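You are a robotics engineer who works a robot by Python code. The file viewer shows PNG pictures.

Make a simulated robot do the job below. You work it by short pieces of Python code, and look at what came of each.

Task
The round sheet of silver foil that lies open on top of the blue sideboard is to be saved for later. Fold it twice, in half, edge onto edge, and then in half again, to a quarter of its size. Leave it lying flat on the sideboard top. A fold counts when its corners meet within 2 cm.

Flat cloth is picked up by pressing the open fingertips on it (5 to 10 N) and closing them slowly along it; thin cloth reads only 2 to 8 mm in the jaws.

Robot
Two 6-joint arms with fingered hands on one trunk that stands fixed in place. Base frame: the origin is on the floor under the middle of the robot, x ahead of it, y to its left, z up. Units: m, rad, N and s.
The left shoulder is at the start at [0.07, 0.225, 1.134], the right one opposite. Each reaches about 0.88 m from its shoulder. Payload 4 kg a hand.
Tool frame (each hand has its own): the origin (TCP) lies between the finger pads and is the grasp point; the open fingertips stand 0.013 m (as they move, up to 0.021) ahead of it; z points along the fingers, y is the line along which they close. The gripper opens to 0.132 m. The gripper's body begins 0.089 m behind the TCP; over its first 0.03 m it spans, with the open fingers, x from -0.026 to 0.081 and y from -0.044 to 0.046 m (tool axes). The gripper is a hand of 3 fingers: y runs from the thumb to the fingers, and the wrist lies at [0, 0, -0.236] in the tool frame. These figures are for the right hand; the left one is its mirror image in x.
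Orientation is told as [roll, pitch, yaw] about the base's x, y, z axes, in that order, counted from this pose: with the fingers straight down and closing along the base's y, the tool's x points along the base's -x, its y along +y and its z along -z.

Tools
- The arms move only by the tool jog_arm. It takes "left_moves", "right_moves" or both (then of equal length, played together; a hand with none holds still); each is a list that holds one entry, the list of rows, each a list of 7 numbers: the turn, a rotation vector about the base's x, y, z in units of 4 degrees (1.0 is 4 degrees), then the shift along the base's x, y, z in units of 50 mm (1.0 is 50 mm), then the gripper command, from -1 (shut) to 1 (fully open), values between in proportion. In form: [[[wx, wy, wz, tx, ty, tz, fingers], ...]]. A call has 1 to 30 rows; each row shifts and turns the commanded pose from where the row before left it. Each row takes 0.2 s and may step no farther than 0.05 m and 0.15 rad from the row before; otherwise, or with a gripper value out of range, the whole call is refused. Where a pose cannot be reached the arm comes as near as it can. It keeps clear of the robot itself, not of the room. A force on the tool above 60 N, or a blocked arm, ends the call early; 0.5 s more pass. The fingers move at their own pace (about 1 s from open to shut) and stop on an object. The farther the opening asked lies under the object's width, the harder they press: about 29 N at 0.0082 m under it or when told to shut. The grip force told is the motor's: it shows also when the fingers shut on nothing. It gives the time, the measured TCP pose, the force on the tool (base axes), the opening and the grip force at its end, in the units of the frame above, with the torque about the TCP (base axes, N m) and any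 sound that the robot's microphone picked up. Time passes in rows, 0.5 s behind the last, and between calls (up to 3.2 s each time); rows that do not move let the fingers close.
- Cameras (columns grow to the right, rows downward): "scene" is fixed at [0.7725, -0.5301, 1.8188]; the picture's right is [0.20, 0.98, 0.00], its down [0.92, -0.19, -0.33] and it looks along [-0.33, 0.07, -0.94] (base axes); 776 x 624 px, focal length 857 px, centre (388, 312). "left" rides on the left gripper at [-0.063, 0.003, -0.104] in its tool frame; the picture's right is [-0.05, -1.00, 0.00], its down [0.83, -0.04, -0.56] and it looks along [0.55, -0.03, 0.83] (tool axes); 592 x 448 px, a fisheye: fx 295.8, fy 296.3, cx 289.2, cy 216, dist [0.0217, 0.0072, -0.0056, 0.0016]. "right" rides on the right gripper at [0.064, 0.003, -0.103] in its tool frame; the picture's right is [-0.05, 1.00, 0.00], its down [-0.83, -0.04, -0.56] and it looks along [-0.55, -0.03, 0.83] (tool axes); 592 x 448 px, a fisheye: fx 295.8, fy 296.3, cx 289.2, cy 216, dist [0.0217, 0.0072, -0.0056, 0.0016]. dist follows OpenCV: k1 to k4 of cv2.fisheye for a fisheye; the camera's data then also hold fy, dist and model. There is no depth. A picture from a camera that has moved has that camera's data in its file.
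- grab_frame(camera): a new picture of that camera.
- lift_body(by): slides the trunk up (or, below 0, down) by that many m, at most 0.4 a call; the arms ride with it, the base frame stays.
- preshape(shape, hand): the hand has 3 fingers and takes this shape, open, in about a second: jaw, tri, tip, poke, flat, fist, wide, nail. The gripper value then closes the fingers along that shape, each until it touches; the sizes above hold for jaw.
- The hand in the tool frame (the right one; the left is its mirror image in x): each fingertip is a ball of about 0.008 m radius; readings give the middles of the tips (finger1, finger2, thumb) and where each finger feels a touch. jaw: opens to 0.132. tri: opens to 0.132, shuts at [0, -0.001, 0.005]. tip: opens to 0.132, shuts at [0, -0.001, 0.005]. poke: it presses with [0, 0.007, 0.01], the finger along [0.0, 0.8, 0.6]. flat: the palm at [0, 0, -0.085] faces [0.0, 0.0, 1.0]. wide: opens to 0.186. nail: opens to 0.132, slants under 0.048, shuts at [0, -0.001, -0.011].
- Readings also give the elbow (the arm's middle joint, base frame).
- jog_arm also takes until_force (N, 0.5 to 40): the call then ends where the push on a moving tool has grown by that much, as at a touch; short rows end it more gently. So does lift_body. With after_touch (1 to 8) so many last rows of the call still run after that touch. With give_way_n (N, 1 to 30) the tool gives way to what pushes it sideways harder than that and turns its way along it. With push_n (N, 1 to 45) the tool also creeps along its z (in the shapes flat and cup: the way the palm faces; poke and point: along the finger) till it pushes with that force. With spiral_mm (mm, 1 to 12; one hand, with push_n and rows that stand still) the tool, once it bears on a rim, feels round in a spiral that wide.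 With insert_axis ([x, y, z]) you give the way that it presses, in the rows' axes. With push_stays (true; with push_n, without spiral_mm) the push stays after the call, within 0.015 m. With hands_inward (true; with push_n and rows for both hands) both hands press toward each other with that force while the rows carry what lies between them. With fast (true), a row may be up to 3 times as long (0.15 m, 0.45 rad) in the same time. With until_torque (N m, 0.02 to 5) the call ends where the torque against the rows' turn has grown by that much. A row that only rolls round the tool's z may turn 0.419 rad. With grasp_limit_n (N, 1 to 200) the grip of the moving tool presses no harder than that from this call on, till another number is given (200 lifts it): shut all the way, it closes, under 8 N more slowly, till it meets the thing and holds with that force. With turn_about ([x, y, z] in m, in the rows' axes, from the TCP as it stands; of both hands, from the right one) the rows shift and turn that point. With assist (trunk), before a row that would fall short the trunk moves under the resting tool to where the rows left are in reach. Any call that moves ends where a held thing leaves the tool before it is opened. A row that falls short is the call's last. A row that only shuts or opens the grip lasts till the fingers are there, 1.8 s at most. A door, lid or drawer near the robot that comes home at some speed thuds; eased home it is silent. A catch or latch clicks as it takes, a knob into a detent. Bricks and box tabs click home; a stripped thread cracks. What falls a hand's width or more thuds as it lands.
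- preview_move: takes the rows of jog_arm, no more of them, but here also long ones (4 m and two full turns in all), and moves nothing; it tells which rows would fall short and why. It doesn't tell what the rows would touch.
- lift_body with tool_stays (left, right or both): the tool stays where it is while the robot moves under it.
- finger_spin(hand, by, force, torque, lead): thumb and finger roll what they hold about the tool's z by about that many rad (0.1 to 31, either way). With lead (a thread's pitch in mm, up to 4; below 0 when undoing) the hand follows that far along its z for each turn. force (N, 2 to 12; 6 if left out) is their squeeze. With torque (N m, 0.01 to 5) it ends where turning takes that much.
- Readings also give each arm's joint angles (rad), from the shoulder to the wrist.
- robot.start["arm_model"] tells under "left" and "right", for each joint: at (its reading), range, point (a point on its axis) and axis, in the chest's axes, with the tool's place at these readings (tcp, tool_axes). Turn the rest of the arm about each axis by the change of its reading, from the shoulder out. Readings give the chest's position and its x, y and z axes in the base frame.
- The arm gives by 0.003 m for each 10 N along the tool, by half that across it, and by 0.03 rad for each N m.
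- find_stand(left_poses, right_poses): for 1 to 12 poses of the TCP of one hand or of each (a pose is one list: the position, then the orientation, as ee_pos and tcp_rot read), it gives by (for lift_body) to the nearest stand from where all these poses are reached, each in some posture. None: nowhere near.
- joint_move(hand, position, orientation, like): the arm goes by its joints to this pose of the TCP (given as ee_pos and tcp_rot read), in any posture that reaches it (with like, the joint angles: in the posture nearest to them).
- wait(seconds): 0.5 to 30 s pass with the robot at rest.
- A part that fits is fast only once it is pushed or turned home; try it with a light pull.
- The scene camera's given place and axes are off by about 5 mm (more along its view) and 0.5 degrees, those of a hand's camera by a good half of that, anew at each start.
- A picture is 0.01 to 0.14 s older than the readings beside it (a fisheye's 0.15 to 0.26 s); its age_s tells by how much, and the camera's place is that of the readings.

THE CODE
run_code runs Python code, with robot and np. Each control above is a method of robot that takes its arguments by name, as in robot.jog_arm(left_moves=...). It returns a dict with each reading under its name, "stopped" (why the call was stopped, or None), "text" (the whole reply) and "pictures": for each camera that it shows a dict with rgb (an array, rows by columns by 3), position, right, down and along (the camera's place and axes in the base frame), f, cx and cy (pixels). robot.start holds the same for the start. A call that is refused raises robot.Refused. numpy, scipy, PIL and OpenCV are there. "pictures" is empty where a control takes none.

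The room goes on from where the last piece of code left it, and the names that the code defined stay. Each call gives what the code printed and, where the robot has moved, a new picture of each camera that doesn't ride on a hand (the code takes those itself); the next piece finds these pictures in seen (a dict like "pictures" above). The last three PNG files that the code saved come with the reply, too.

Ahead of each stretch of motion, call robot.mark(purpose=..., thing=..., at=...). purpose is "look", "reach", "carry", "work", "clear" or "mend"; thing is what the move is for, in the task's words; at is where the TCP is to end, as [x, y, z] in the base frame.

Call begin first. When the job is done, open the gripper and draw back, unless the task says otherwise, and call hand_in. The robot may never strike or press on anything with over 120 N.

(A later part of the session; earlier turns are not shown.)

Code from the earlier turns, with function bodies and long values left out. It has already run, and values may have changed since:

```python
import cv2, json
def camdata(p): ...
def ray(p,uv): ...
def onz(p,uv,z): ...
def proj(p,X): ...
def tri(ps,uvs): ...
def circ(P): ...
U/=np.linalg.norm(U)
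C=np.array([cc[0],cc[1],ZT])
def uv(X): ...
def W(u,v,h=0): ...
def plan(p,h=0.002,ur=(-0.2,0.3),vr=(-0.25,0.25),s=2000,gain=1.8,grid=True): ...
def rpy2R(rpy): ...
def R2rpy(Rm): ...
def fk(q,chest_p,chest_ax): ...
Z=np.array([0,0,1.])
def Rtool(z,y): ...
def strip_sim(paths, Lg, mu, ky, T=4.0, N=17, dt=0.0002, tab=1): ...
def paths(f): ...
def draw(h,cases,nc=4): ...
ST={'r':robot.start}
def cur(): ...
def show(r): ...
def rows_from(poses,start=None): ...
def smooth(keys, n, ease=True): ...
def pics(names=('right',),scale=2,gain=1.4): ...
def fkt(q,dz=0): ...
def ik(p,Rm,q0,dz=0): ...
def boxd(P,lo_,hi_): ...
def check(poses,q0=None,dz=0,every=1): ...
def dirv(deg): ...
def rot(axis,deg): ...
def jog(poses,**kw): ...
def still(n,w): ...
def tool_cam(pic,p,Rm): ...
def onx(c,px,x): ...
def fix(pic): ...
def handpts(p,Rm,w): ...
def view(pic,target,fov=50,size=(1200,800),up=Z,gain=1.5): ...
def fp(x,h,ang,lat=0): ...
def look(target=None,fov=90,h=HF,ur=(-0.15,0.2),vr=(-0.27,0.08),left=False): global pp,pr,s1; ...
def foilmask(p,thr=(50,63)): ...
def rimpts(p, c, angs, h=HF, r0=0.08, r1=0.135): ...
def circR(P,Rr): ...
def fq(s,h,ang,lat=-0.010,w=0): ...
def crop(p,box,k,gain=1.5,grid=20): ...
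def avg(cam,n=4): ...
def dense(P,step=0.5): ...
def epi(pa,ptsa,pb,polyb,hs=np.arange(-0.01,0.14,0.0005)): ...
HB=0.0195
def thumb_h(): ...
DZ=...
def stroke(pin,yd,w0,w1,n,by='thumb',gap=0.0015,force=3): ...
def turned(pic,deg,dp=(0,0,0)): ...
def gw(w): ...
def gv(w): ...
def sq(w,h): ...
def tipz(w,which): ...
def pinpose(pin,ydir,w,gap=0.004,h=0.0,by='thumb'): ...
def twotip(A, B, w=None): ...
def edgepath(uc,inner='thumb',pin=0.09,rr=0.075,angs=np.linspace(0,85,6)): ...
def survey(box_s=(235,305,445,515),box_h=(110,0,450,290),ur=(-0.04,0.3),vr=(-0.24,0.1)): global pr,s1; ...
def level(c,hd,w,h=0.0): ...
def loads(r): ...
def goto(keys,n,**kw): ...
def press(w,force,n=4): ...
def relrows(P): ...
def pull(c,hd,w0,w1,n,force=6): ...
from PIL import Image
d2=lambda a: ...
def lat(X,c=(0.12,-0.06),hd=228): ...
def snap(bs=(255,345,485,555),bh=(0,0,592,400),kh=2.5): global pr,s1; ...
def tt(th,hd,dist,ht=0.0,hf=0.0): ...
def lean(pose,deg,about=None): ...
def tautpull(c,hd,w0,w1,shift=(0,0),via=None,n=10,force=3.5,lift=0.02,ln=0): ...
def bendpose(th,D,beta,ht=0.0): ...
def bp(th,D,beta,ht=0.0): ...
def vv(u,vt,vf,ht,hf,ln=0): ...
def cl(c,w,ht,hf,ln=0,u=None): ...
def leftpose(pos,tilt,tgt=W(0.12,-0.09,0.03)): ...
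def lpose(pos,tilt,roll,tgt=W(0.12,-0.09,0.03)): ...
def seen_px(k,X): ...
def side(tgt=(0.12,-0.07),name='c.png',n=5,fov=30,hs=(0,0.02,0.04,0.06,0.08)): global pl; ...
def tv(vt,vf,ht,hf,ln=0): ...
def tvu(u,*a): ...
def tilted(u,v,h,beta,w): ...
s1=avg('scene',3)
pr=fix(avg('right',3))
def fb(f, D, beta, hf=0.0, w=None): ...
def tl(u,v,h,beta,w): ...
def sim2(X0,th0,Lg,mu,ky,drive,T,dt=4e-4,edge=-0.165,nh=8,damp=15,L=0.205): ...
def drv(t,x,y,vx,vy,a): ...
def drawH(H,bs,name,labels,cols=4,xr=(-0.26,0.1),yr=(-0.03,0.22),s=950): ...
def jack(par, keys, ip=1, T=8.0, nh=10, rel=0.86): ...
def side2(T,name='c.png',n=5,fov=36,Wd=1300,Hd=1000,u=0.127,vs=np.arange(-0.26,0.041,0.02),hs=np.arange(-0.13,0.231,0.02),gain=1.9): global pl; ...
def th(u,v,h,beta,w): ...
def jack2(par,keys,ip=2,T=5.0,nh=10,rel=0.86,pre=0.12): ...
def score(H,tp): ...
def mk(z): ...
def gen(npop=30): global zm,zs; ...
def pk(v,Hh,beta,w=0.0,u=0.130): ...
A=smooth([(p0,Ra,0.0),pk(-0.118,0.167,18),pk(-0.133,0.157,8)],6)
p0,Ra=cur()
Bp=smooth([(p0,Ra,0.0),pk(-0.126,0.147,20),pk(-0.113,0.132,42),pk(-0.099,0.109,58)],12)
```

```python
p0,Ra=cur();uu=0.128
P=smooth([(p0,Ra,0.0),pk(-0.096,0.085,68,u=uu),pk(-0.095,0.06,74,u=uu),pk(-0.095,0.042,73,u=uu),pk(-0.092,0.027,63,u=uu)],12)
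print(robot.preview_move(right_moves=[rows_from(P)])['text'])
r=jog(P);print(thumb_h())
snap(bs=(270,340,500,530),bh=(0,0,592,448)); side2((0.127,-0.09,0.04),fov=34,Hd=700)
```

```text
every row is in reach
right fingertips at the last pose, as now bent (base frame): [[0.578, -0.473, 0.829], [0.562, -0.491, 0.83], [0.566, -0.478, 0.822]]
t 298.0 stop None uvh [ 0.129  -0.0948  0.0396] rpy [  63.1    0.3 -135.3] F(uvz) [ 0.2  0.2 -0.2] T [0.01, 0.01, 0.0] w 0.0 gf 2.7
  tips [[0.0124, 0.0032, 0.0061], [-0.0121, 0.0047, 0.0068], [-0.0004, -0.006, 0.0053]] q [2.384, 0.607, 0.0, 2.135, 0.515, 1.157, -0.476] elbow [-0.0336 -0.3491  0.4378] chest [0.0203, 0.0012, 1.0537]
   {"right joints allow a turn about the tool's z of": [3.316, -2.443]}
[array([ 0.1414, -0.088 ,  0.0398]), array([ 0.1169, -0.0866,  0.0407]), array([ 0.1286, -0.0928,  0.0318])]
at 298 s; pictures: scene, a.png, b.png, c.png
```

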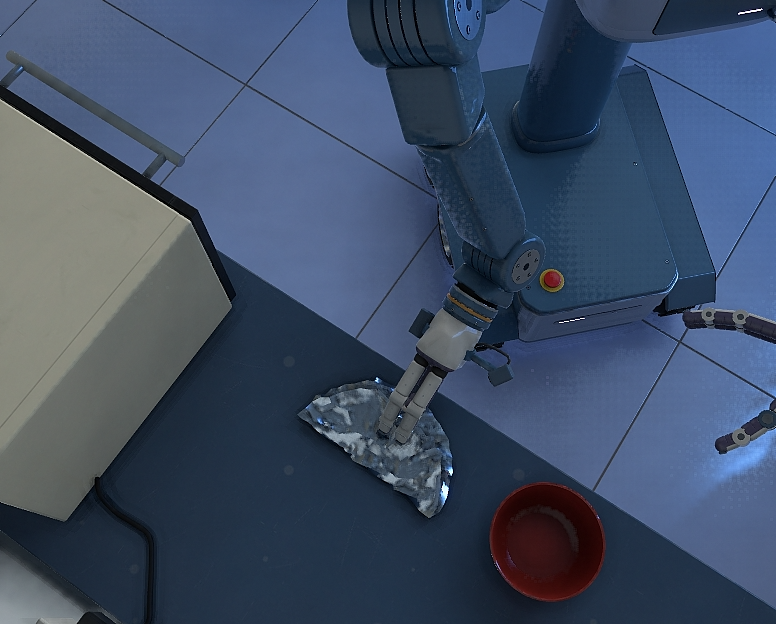

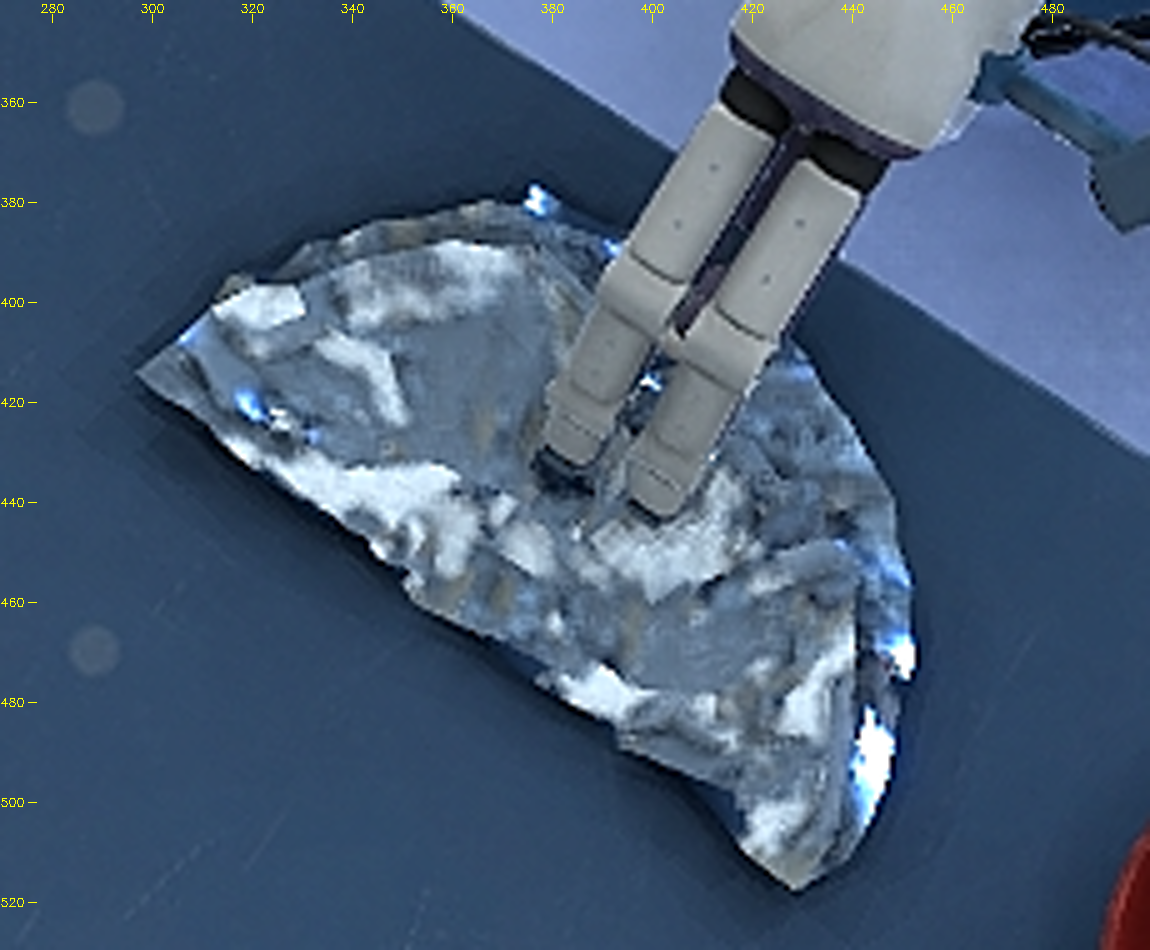

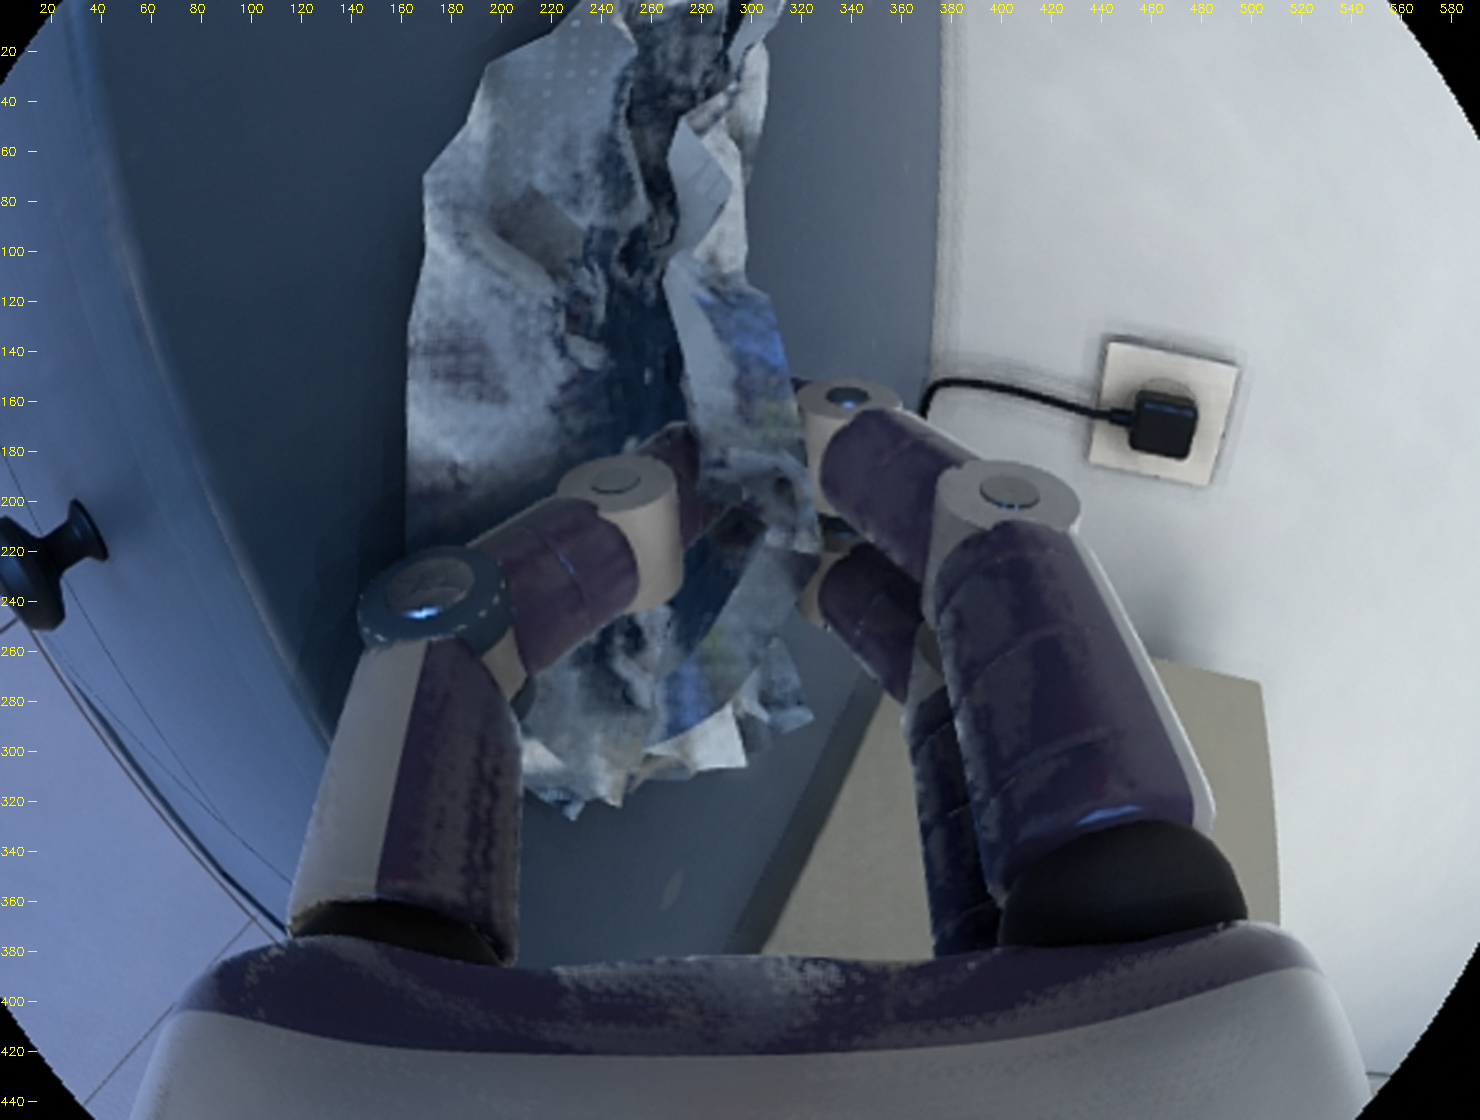

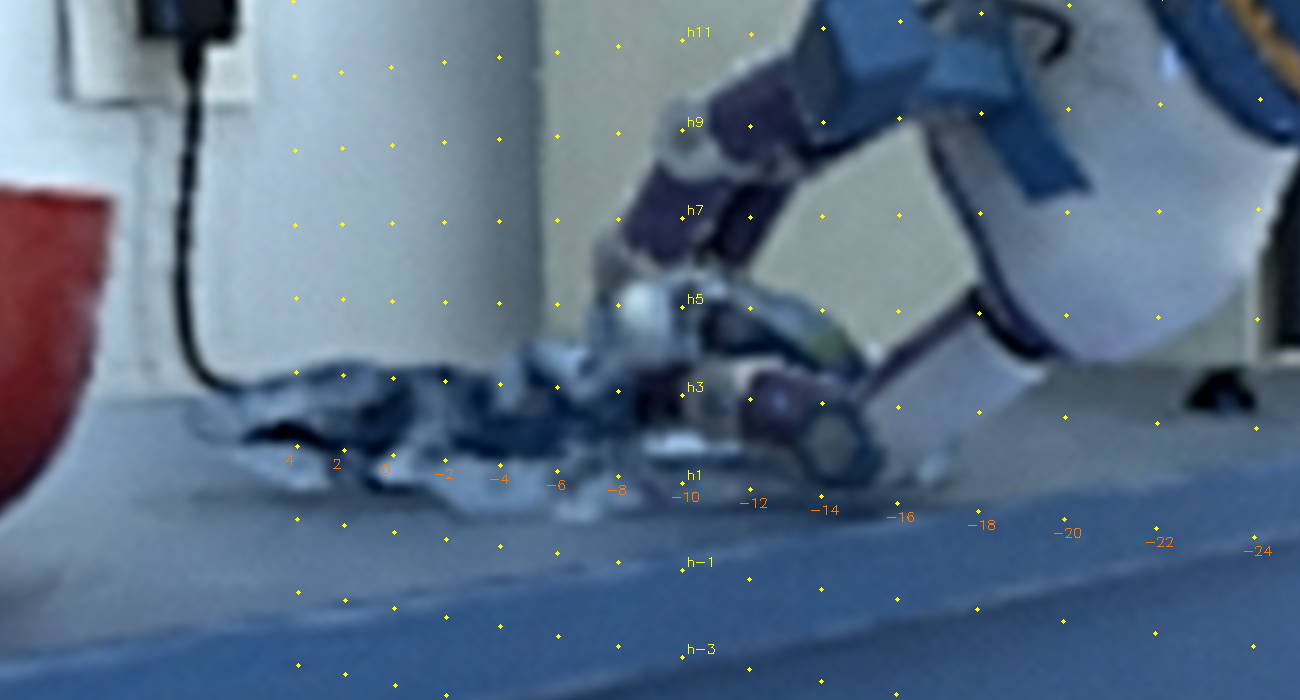

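```python
s1=avg('scene',6)
Image.fromarray(plan(s1,0.013,(-0.01,0.26),(-0.17,0.02),5000,1.6)).save('a.png')
Image.fromarray(plan(pr,0.013,(-0.01,0.26),(-0.17,0.02),5000,1.6)).save('b.png')
```

```text
at 298 s; pictures: a.png, b.png
```

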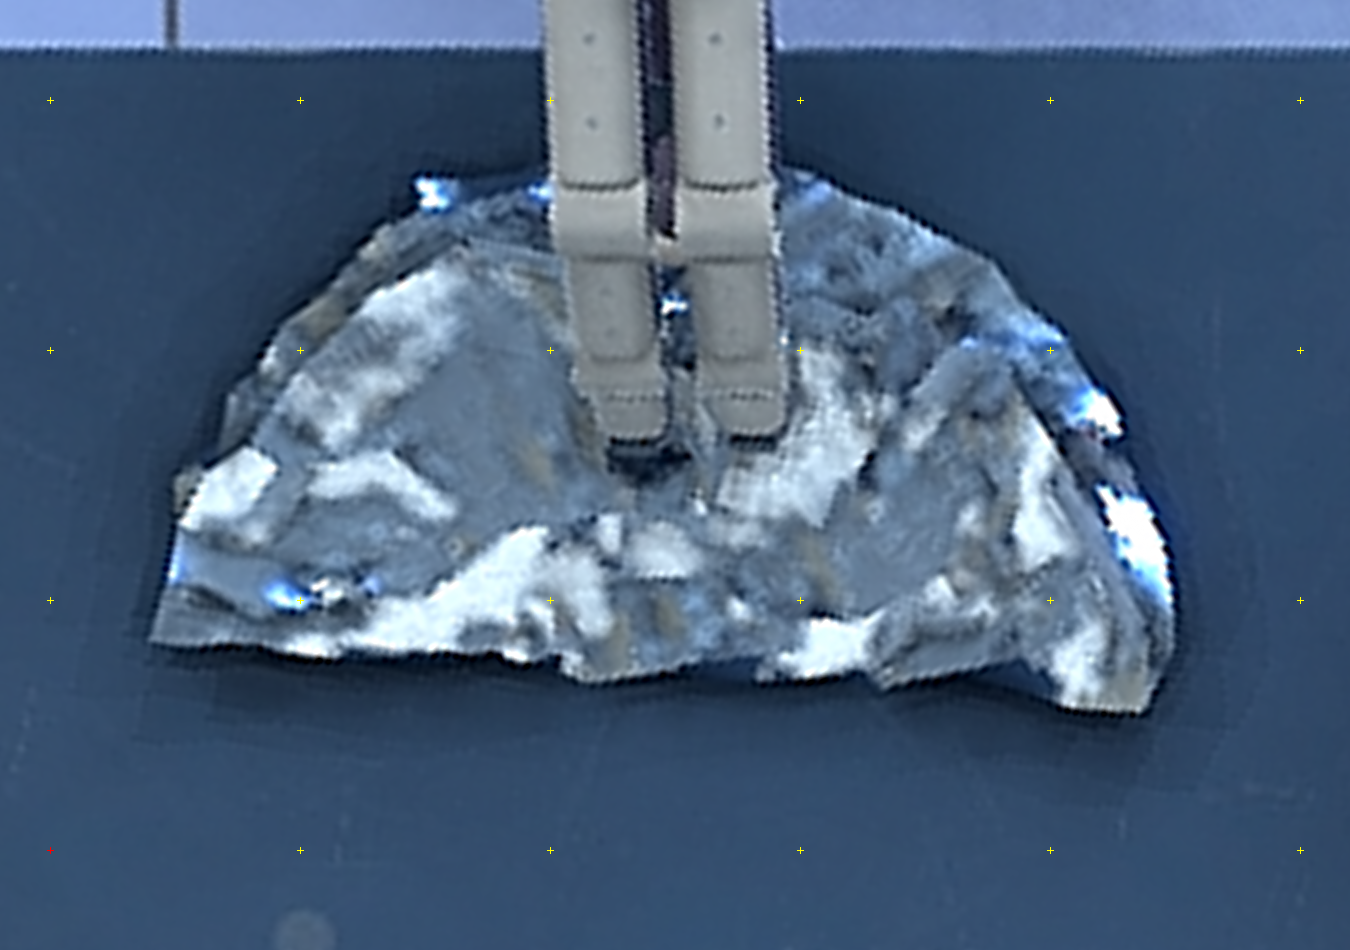

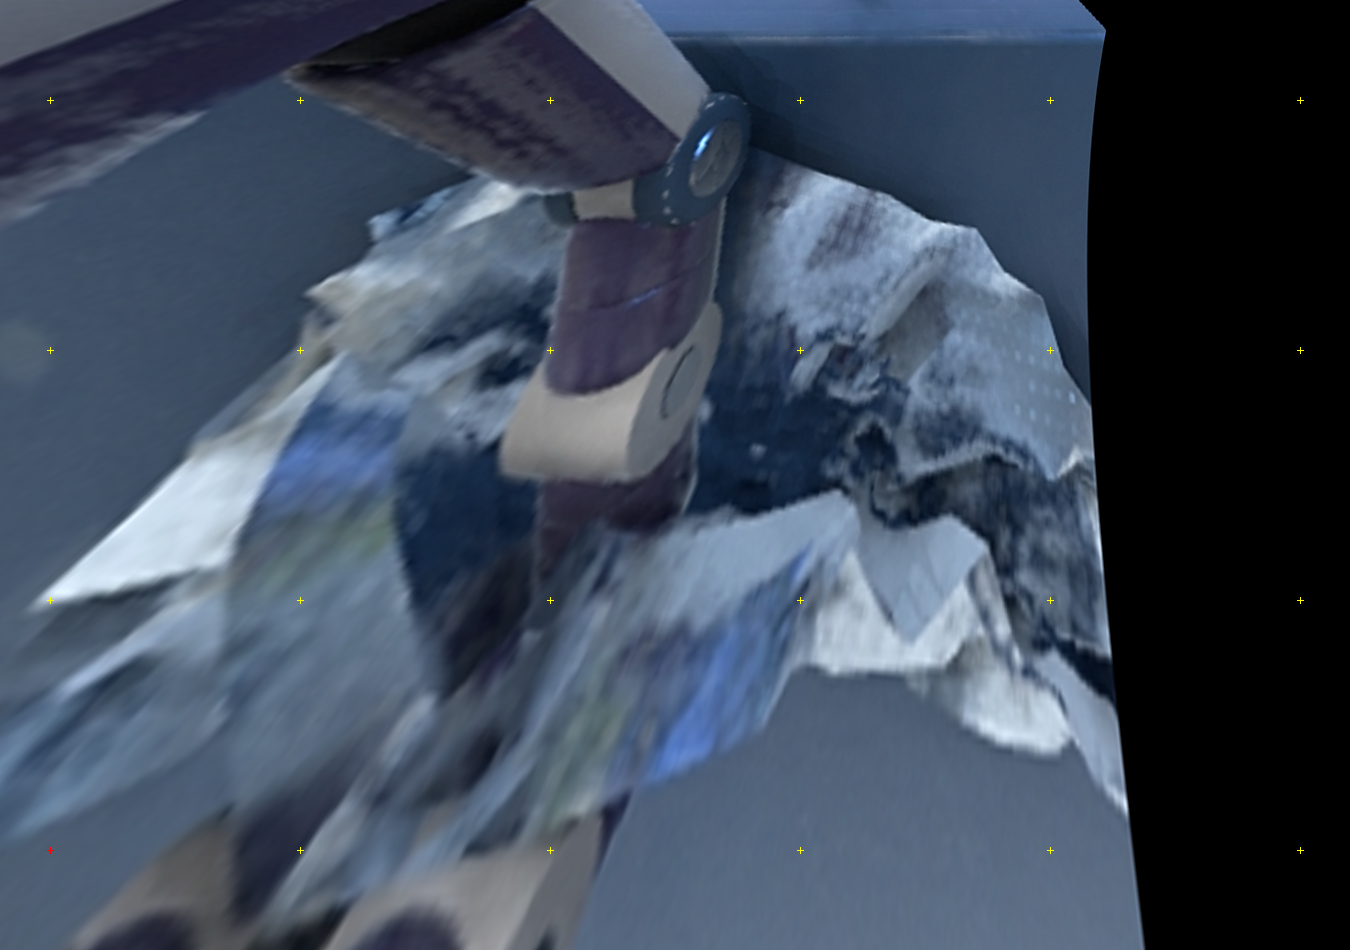

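```python
p0,Ra=cur()
A=[pk(-0.091,0.029,62,0.008,uu),pk(-0.091,0.032,61,0.016,uu),pk(-0.092,0.033,60,0.018,uu)]
P=A+smooth([A[-1],pk(-0.128,0.048,54,0.022,uu),pk(-0.14,0.08,32,0.04,uu)],9)
print(robot.preview_move(right_moves=[rows_from(P)])['text'])
robot.mark(purpose='clear',thing='foil: let go after the first fold',at=[float(x) for x in P[-1][0]])
r=jog(P,grasp_limit_n=200);ST['w']=0.04;print(thumb_h())
snap(bs=(270,340,500,530),bh=(0,0,592,448)); side2((0.127,-0.09,0.04),fov=34,Hd=700)
Image.fromarray(plan(s1,0.013,(-0.01,0.26),(-0.17,0.02),5000,1.6)).save('a.png')
```

```text
every row is in reach
right fingertips at the last pose, as now bent (base frame): [[0.543, -0.439, 0.882], [0.526, -0.456, 0.882], [0.528, -0.441, 0.878]]
t 300.9 stop None uvh [ 0.1287 -0.1453  0.097 ] rpy [  32.1   -0.2 -135.7] F(uvz) [-0.7 -0.6  0.4] T [0.02, -0.01, 0.02] w 0.04 gf 0.0
  tips [[0.012, 0.0278, 0.0054], [-0.0119, 0.0289, 0.0055], [-0.0005, -0.0277, 0.0043]] q [2.829, 0.712, 0.0, 2.077, 1.477, 0.829, -1.426] elbow [-0.1201 -0.3988  0.4851] chest [0.0202, 0.0013, 1.0537]
   {"right joints allow a turn about the tool's z of": [4.363, -1.571]}
[array([ 0.1406, -0.1188,  0.1071]), array([ 0.1167, -0.118 ,  0.1077]), array([ 0.1282, -0.1665,  0.0786])]
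at 301 s; pictures: scene, b.png, c.png, a.png
```

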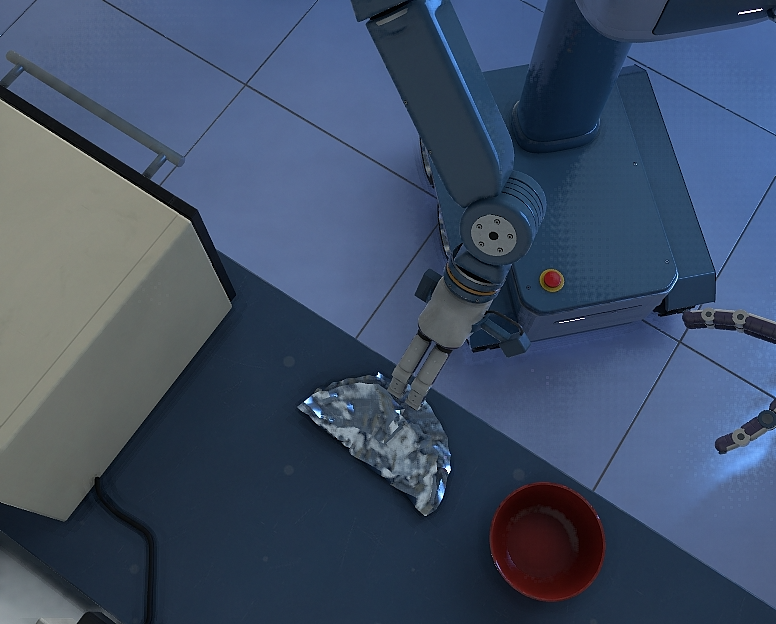

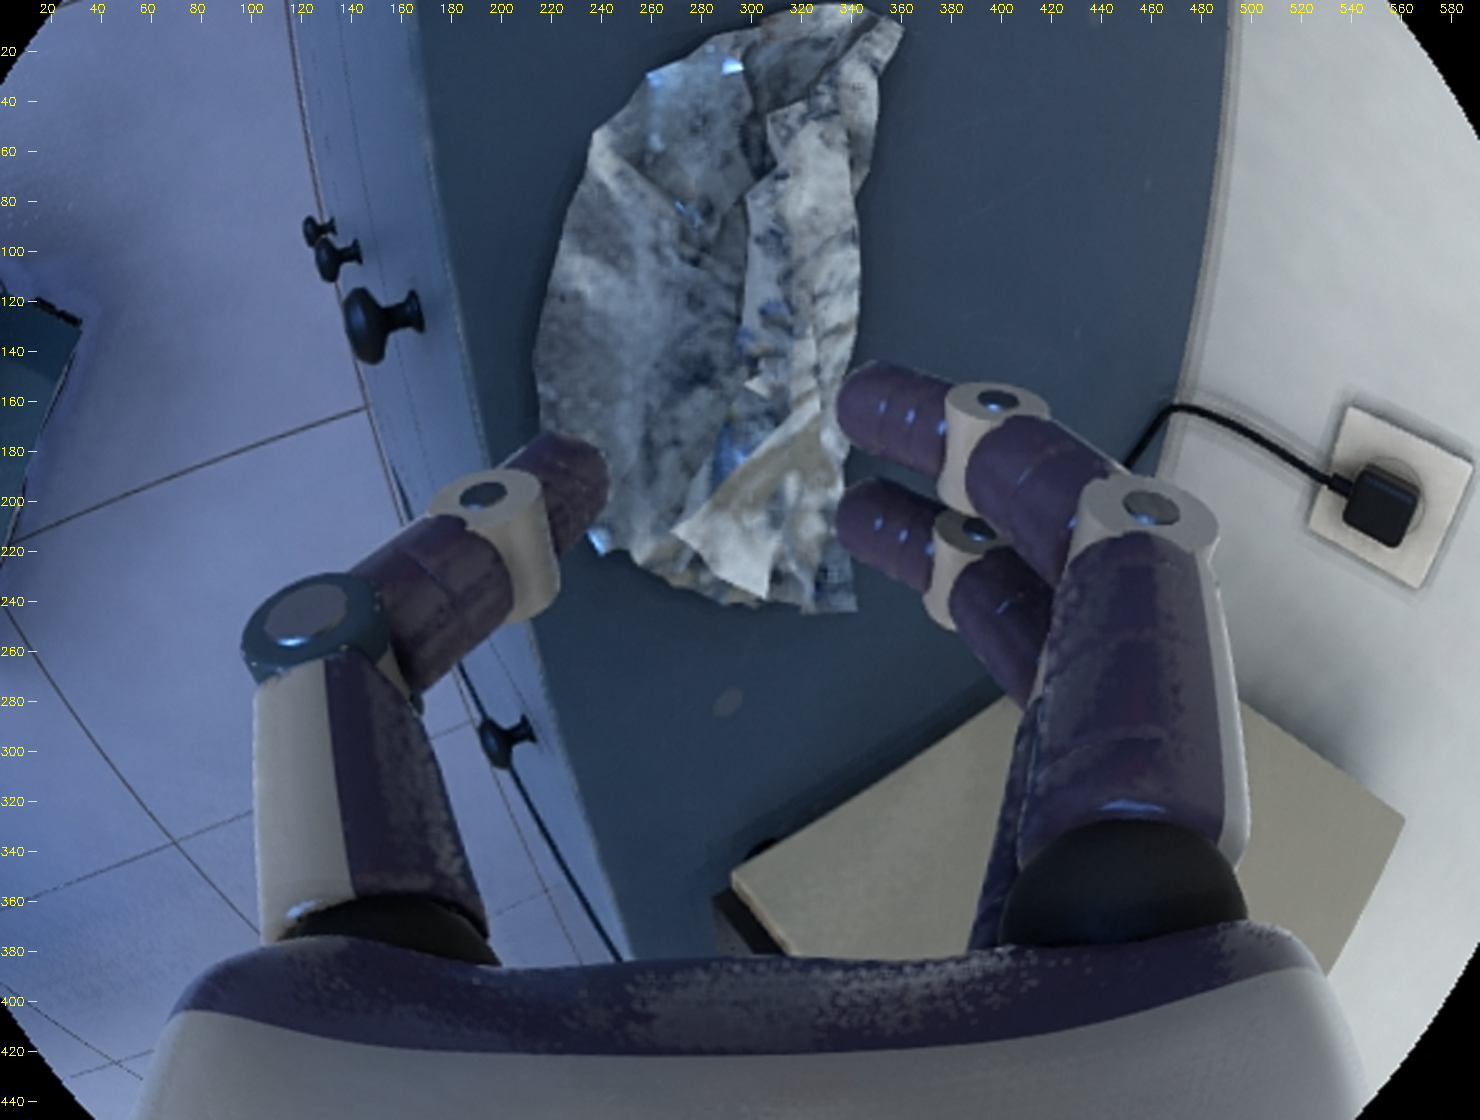

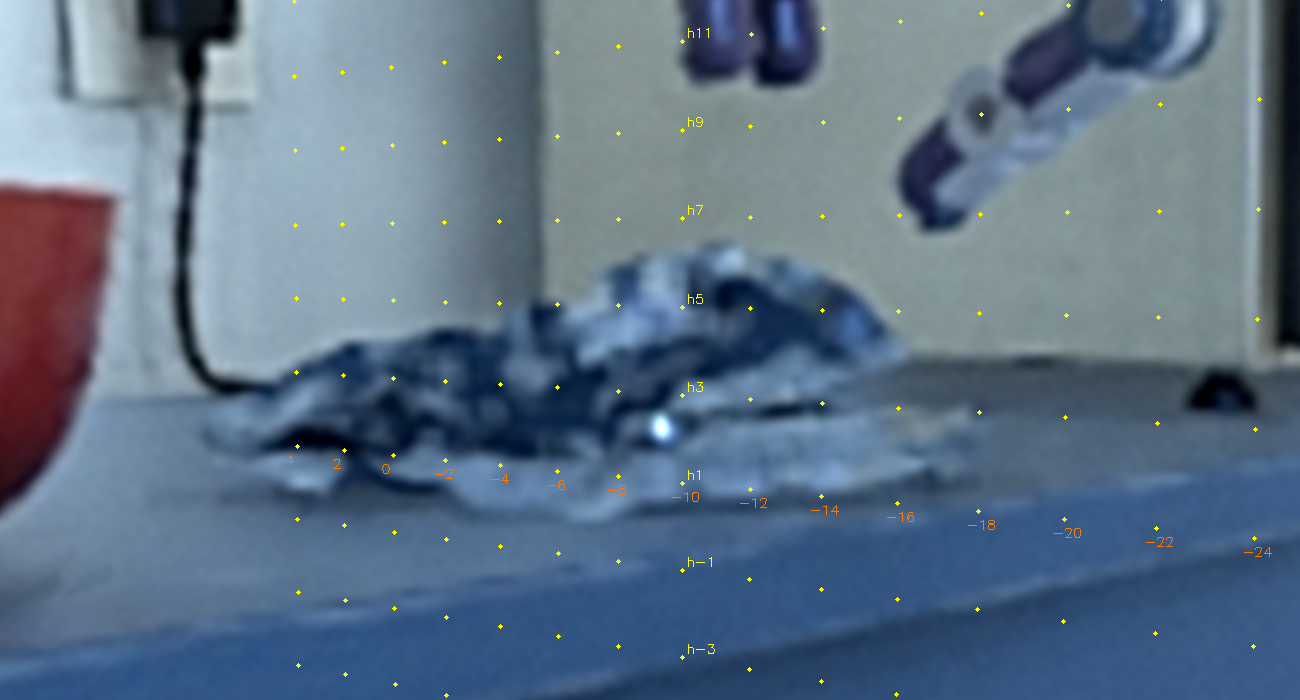

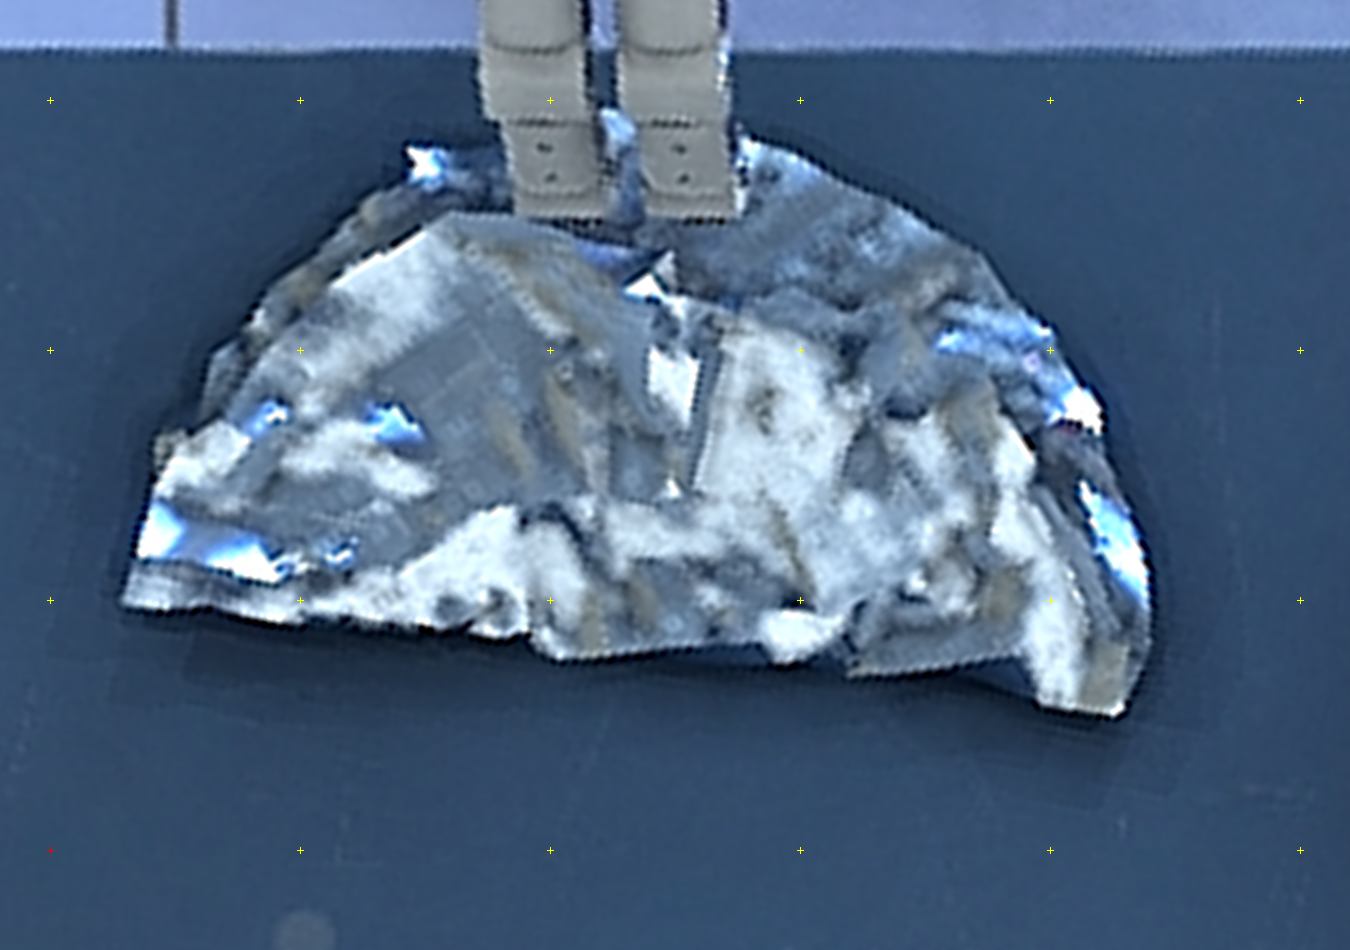

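```python
pr=fix(avg('right',4));s1=avg('scene',6)
def spx(x,y,u0=-0.01,v0=-0.17,s=5000,h=0.013): return proj(s1,W(u0+x/s,v0+y/s,h)[None])[0]
Image.fromarray(crop(pr,(200,0,380,260),5,1.4)).save('b.png')
# epipolar curves of some scene points, with height ticks
im=crop(pr,(200,0,380,260),5,1.4).copy()
for k,(x,y) in enumerate([(450,215),(668,255),(790,295),(985,375),(330,290),(125,603),(1115,712),(555,657),(850,675)]):
    px=spx(x,y);pts=[proj(pr,onz(s1,px[None],0.79+h))[0] for h in np.arange(0.01,0.071,0.01)]
    for j,q in enumerate(pts):
        c=(int((q[0]-200)*5),int(q[1]*5));cv2.circle(im,c,3,(255,0,0) if j%2==0 else (255,255,0),-1)
        if j==0: cv2.putText(im,str(k),(c[0]-18,c[1]),0,0.6,(0,255,0),2)
Image.fromarray(im).save('c.png')
```

```text
at 301 s; pictures: b.png, c.png
```

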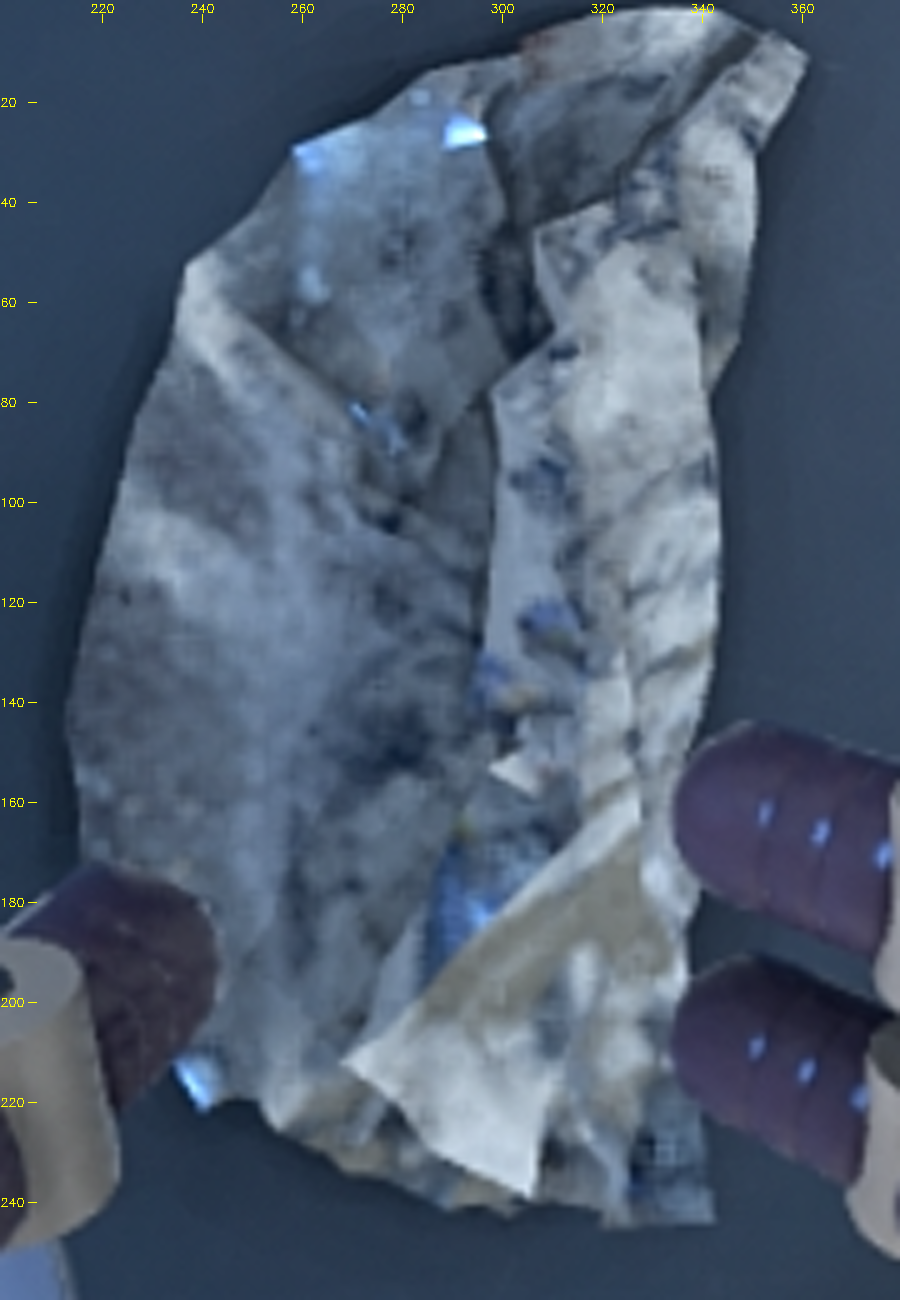

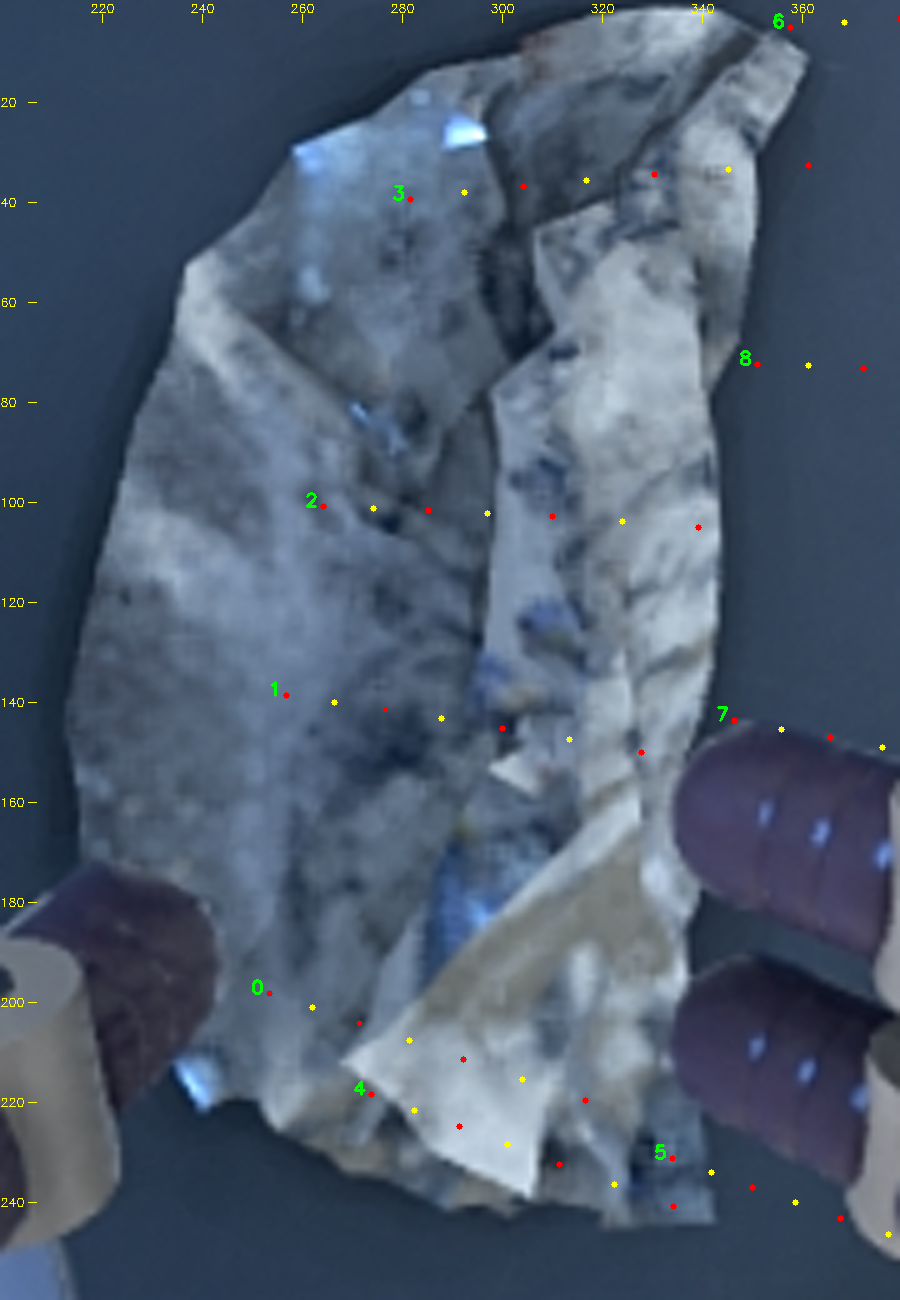

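```python
def fpin(F,hd,w,h=0.0,ht=None,ln=0):
    # fingers' middle at F (u,v), thumb behind along heading; h heights above HB
    y=dirv(hd);Dd=w+0.018;ht=h if ht is None else ht
    B_=W(F[0],F[1],HB+h);dz=ht-h;A_=B_-y*np.sqrt(Dd*Dd-dz*dz)+dz*Z
    p,Rm,_=twotip(A_,B_);return lean((p,Rm,w),ln)
F=(0.130,-0.047);hd=345;ln=-2
p0,Ra=cur()
A=smooth([(p0,Ra,0.04),fpin((0.13,-0.07),350,0.022,0.072,ln=ln),fpin(F,hd,0.022,0.05,ln=ln)],10)
A=[(p,Rm,0.02) for p,Rm,w in A]+[fpin(F,hd,w,h,ln=ln) for w,h in ((0.024,0.036),(0.028,0.023),(0.032,0.012),(0.036,0.004))]
print(robot.preview_move(right_moves=[rows_from(A)])['text']);check(A,dz=DZ,every=4)
robot.mark(purpose='work',thing='foil: press the fold flat and draw the upper half taut',at=[float(x) for x in A[-1][0]])
r=jog(A);ST['w']=0.036;print(thumb_h(),np.round(loads(r),2))
snap(bs=(270,340,500,530),bh=(0,0,592,448)); side2((0.127,-0.09,0.04),fov=34,Hd=700)
```

```text
every row is in reach
right fingertips at the last pose, as now bent (base frame): [[0.611, -0.507, 0.811], [0.59, -0.519, 0.812], [0.572, -0.463, 0.811]]
0 [ 0.129  -0.1423  0.097 ] [ 2.82  0.69  2.03  1.58  0.81 -1.5 ] err 0.0 0.0 elb [-0.1  -0.38  0.49] wr [ 0.13 -0.26  0.3 ] oven 0.26
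4 [ 0.1317 -0.113   0.0966] [ 2.65  0.63  1.64  2.25  0.9  -2.05] err 0.0 0.0 elb [-0.06 -0.37  0.48] wr [ 0.14 -0.16  0.33] oven 0.251
8 [ 0.1349 -0.0734  0.0818] [ 2.38  0.58  1.21  2.64  1.11 -2.3 ] err 0.0 0.0 elb [-0.01 -0.34  0.43] wr [ 0.14 -0.08  0.32] oven 0.237
12 [ 0.1366 -0.0712  0.0358] [ 2.29  0.58  1.2   2.67  1.03 -2.29] err 0.0 0.0 elb [ 0.01 -0.32  0.41] wr [ 0.15 -0.08  0.27] oven 0.227
13 [ 0.1372 -0.0732  0.0278] [ 2.28  0.58  1.21  2.67  1.01 -2.29] err 0.0 0.0 elb [ 0.01 -0.32  0.41] wr [ 0.15 -0.08  0.26] oven 0.226
t 304.7 stop None uvh [ 0.1366 -0.073   0.0276] rpy [   1.4   -1.8 -150.2] F(uvz) [0.1 0.5 0.5] T [0.02, 0.01, -0.01] w 0.0362 gf 0.1
  tips [[0.0125, 0.0254, 0.0058], [-0.012, 0.026, 0.0048], [-0.0006, -0.0271, 0.0042]] q [2.274, 0.579, 0.0, 1.206, 2.672, 1.014, -2.297] elbow [-0.0085 -0.3413  0.4165] chest [0.0202, 0.001, 1.0537]
   {"right joints allow a turn about the tool's z of": [5.236, -0.524]}
[array([ 0.1419, -0.0452,  0.022 ]), array([ 0.1181, -0.0509,  0.0238]), array([ 0.1428, -0.0993,  0.0228])] [ 0.5  -0.17  0.67  0.02]
at 305 s; pictures: scene, a.png, b.png, c.png
```

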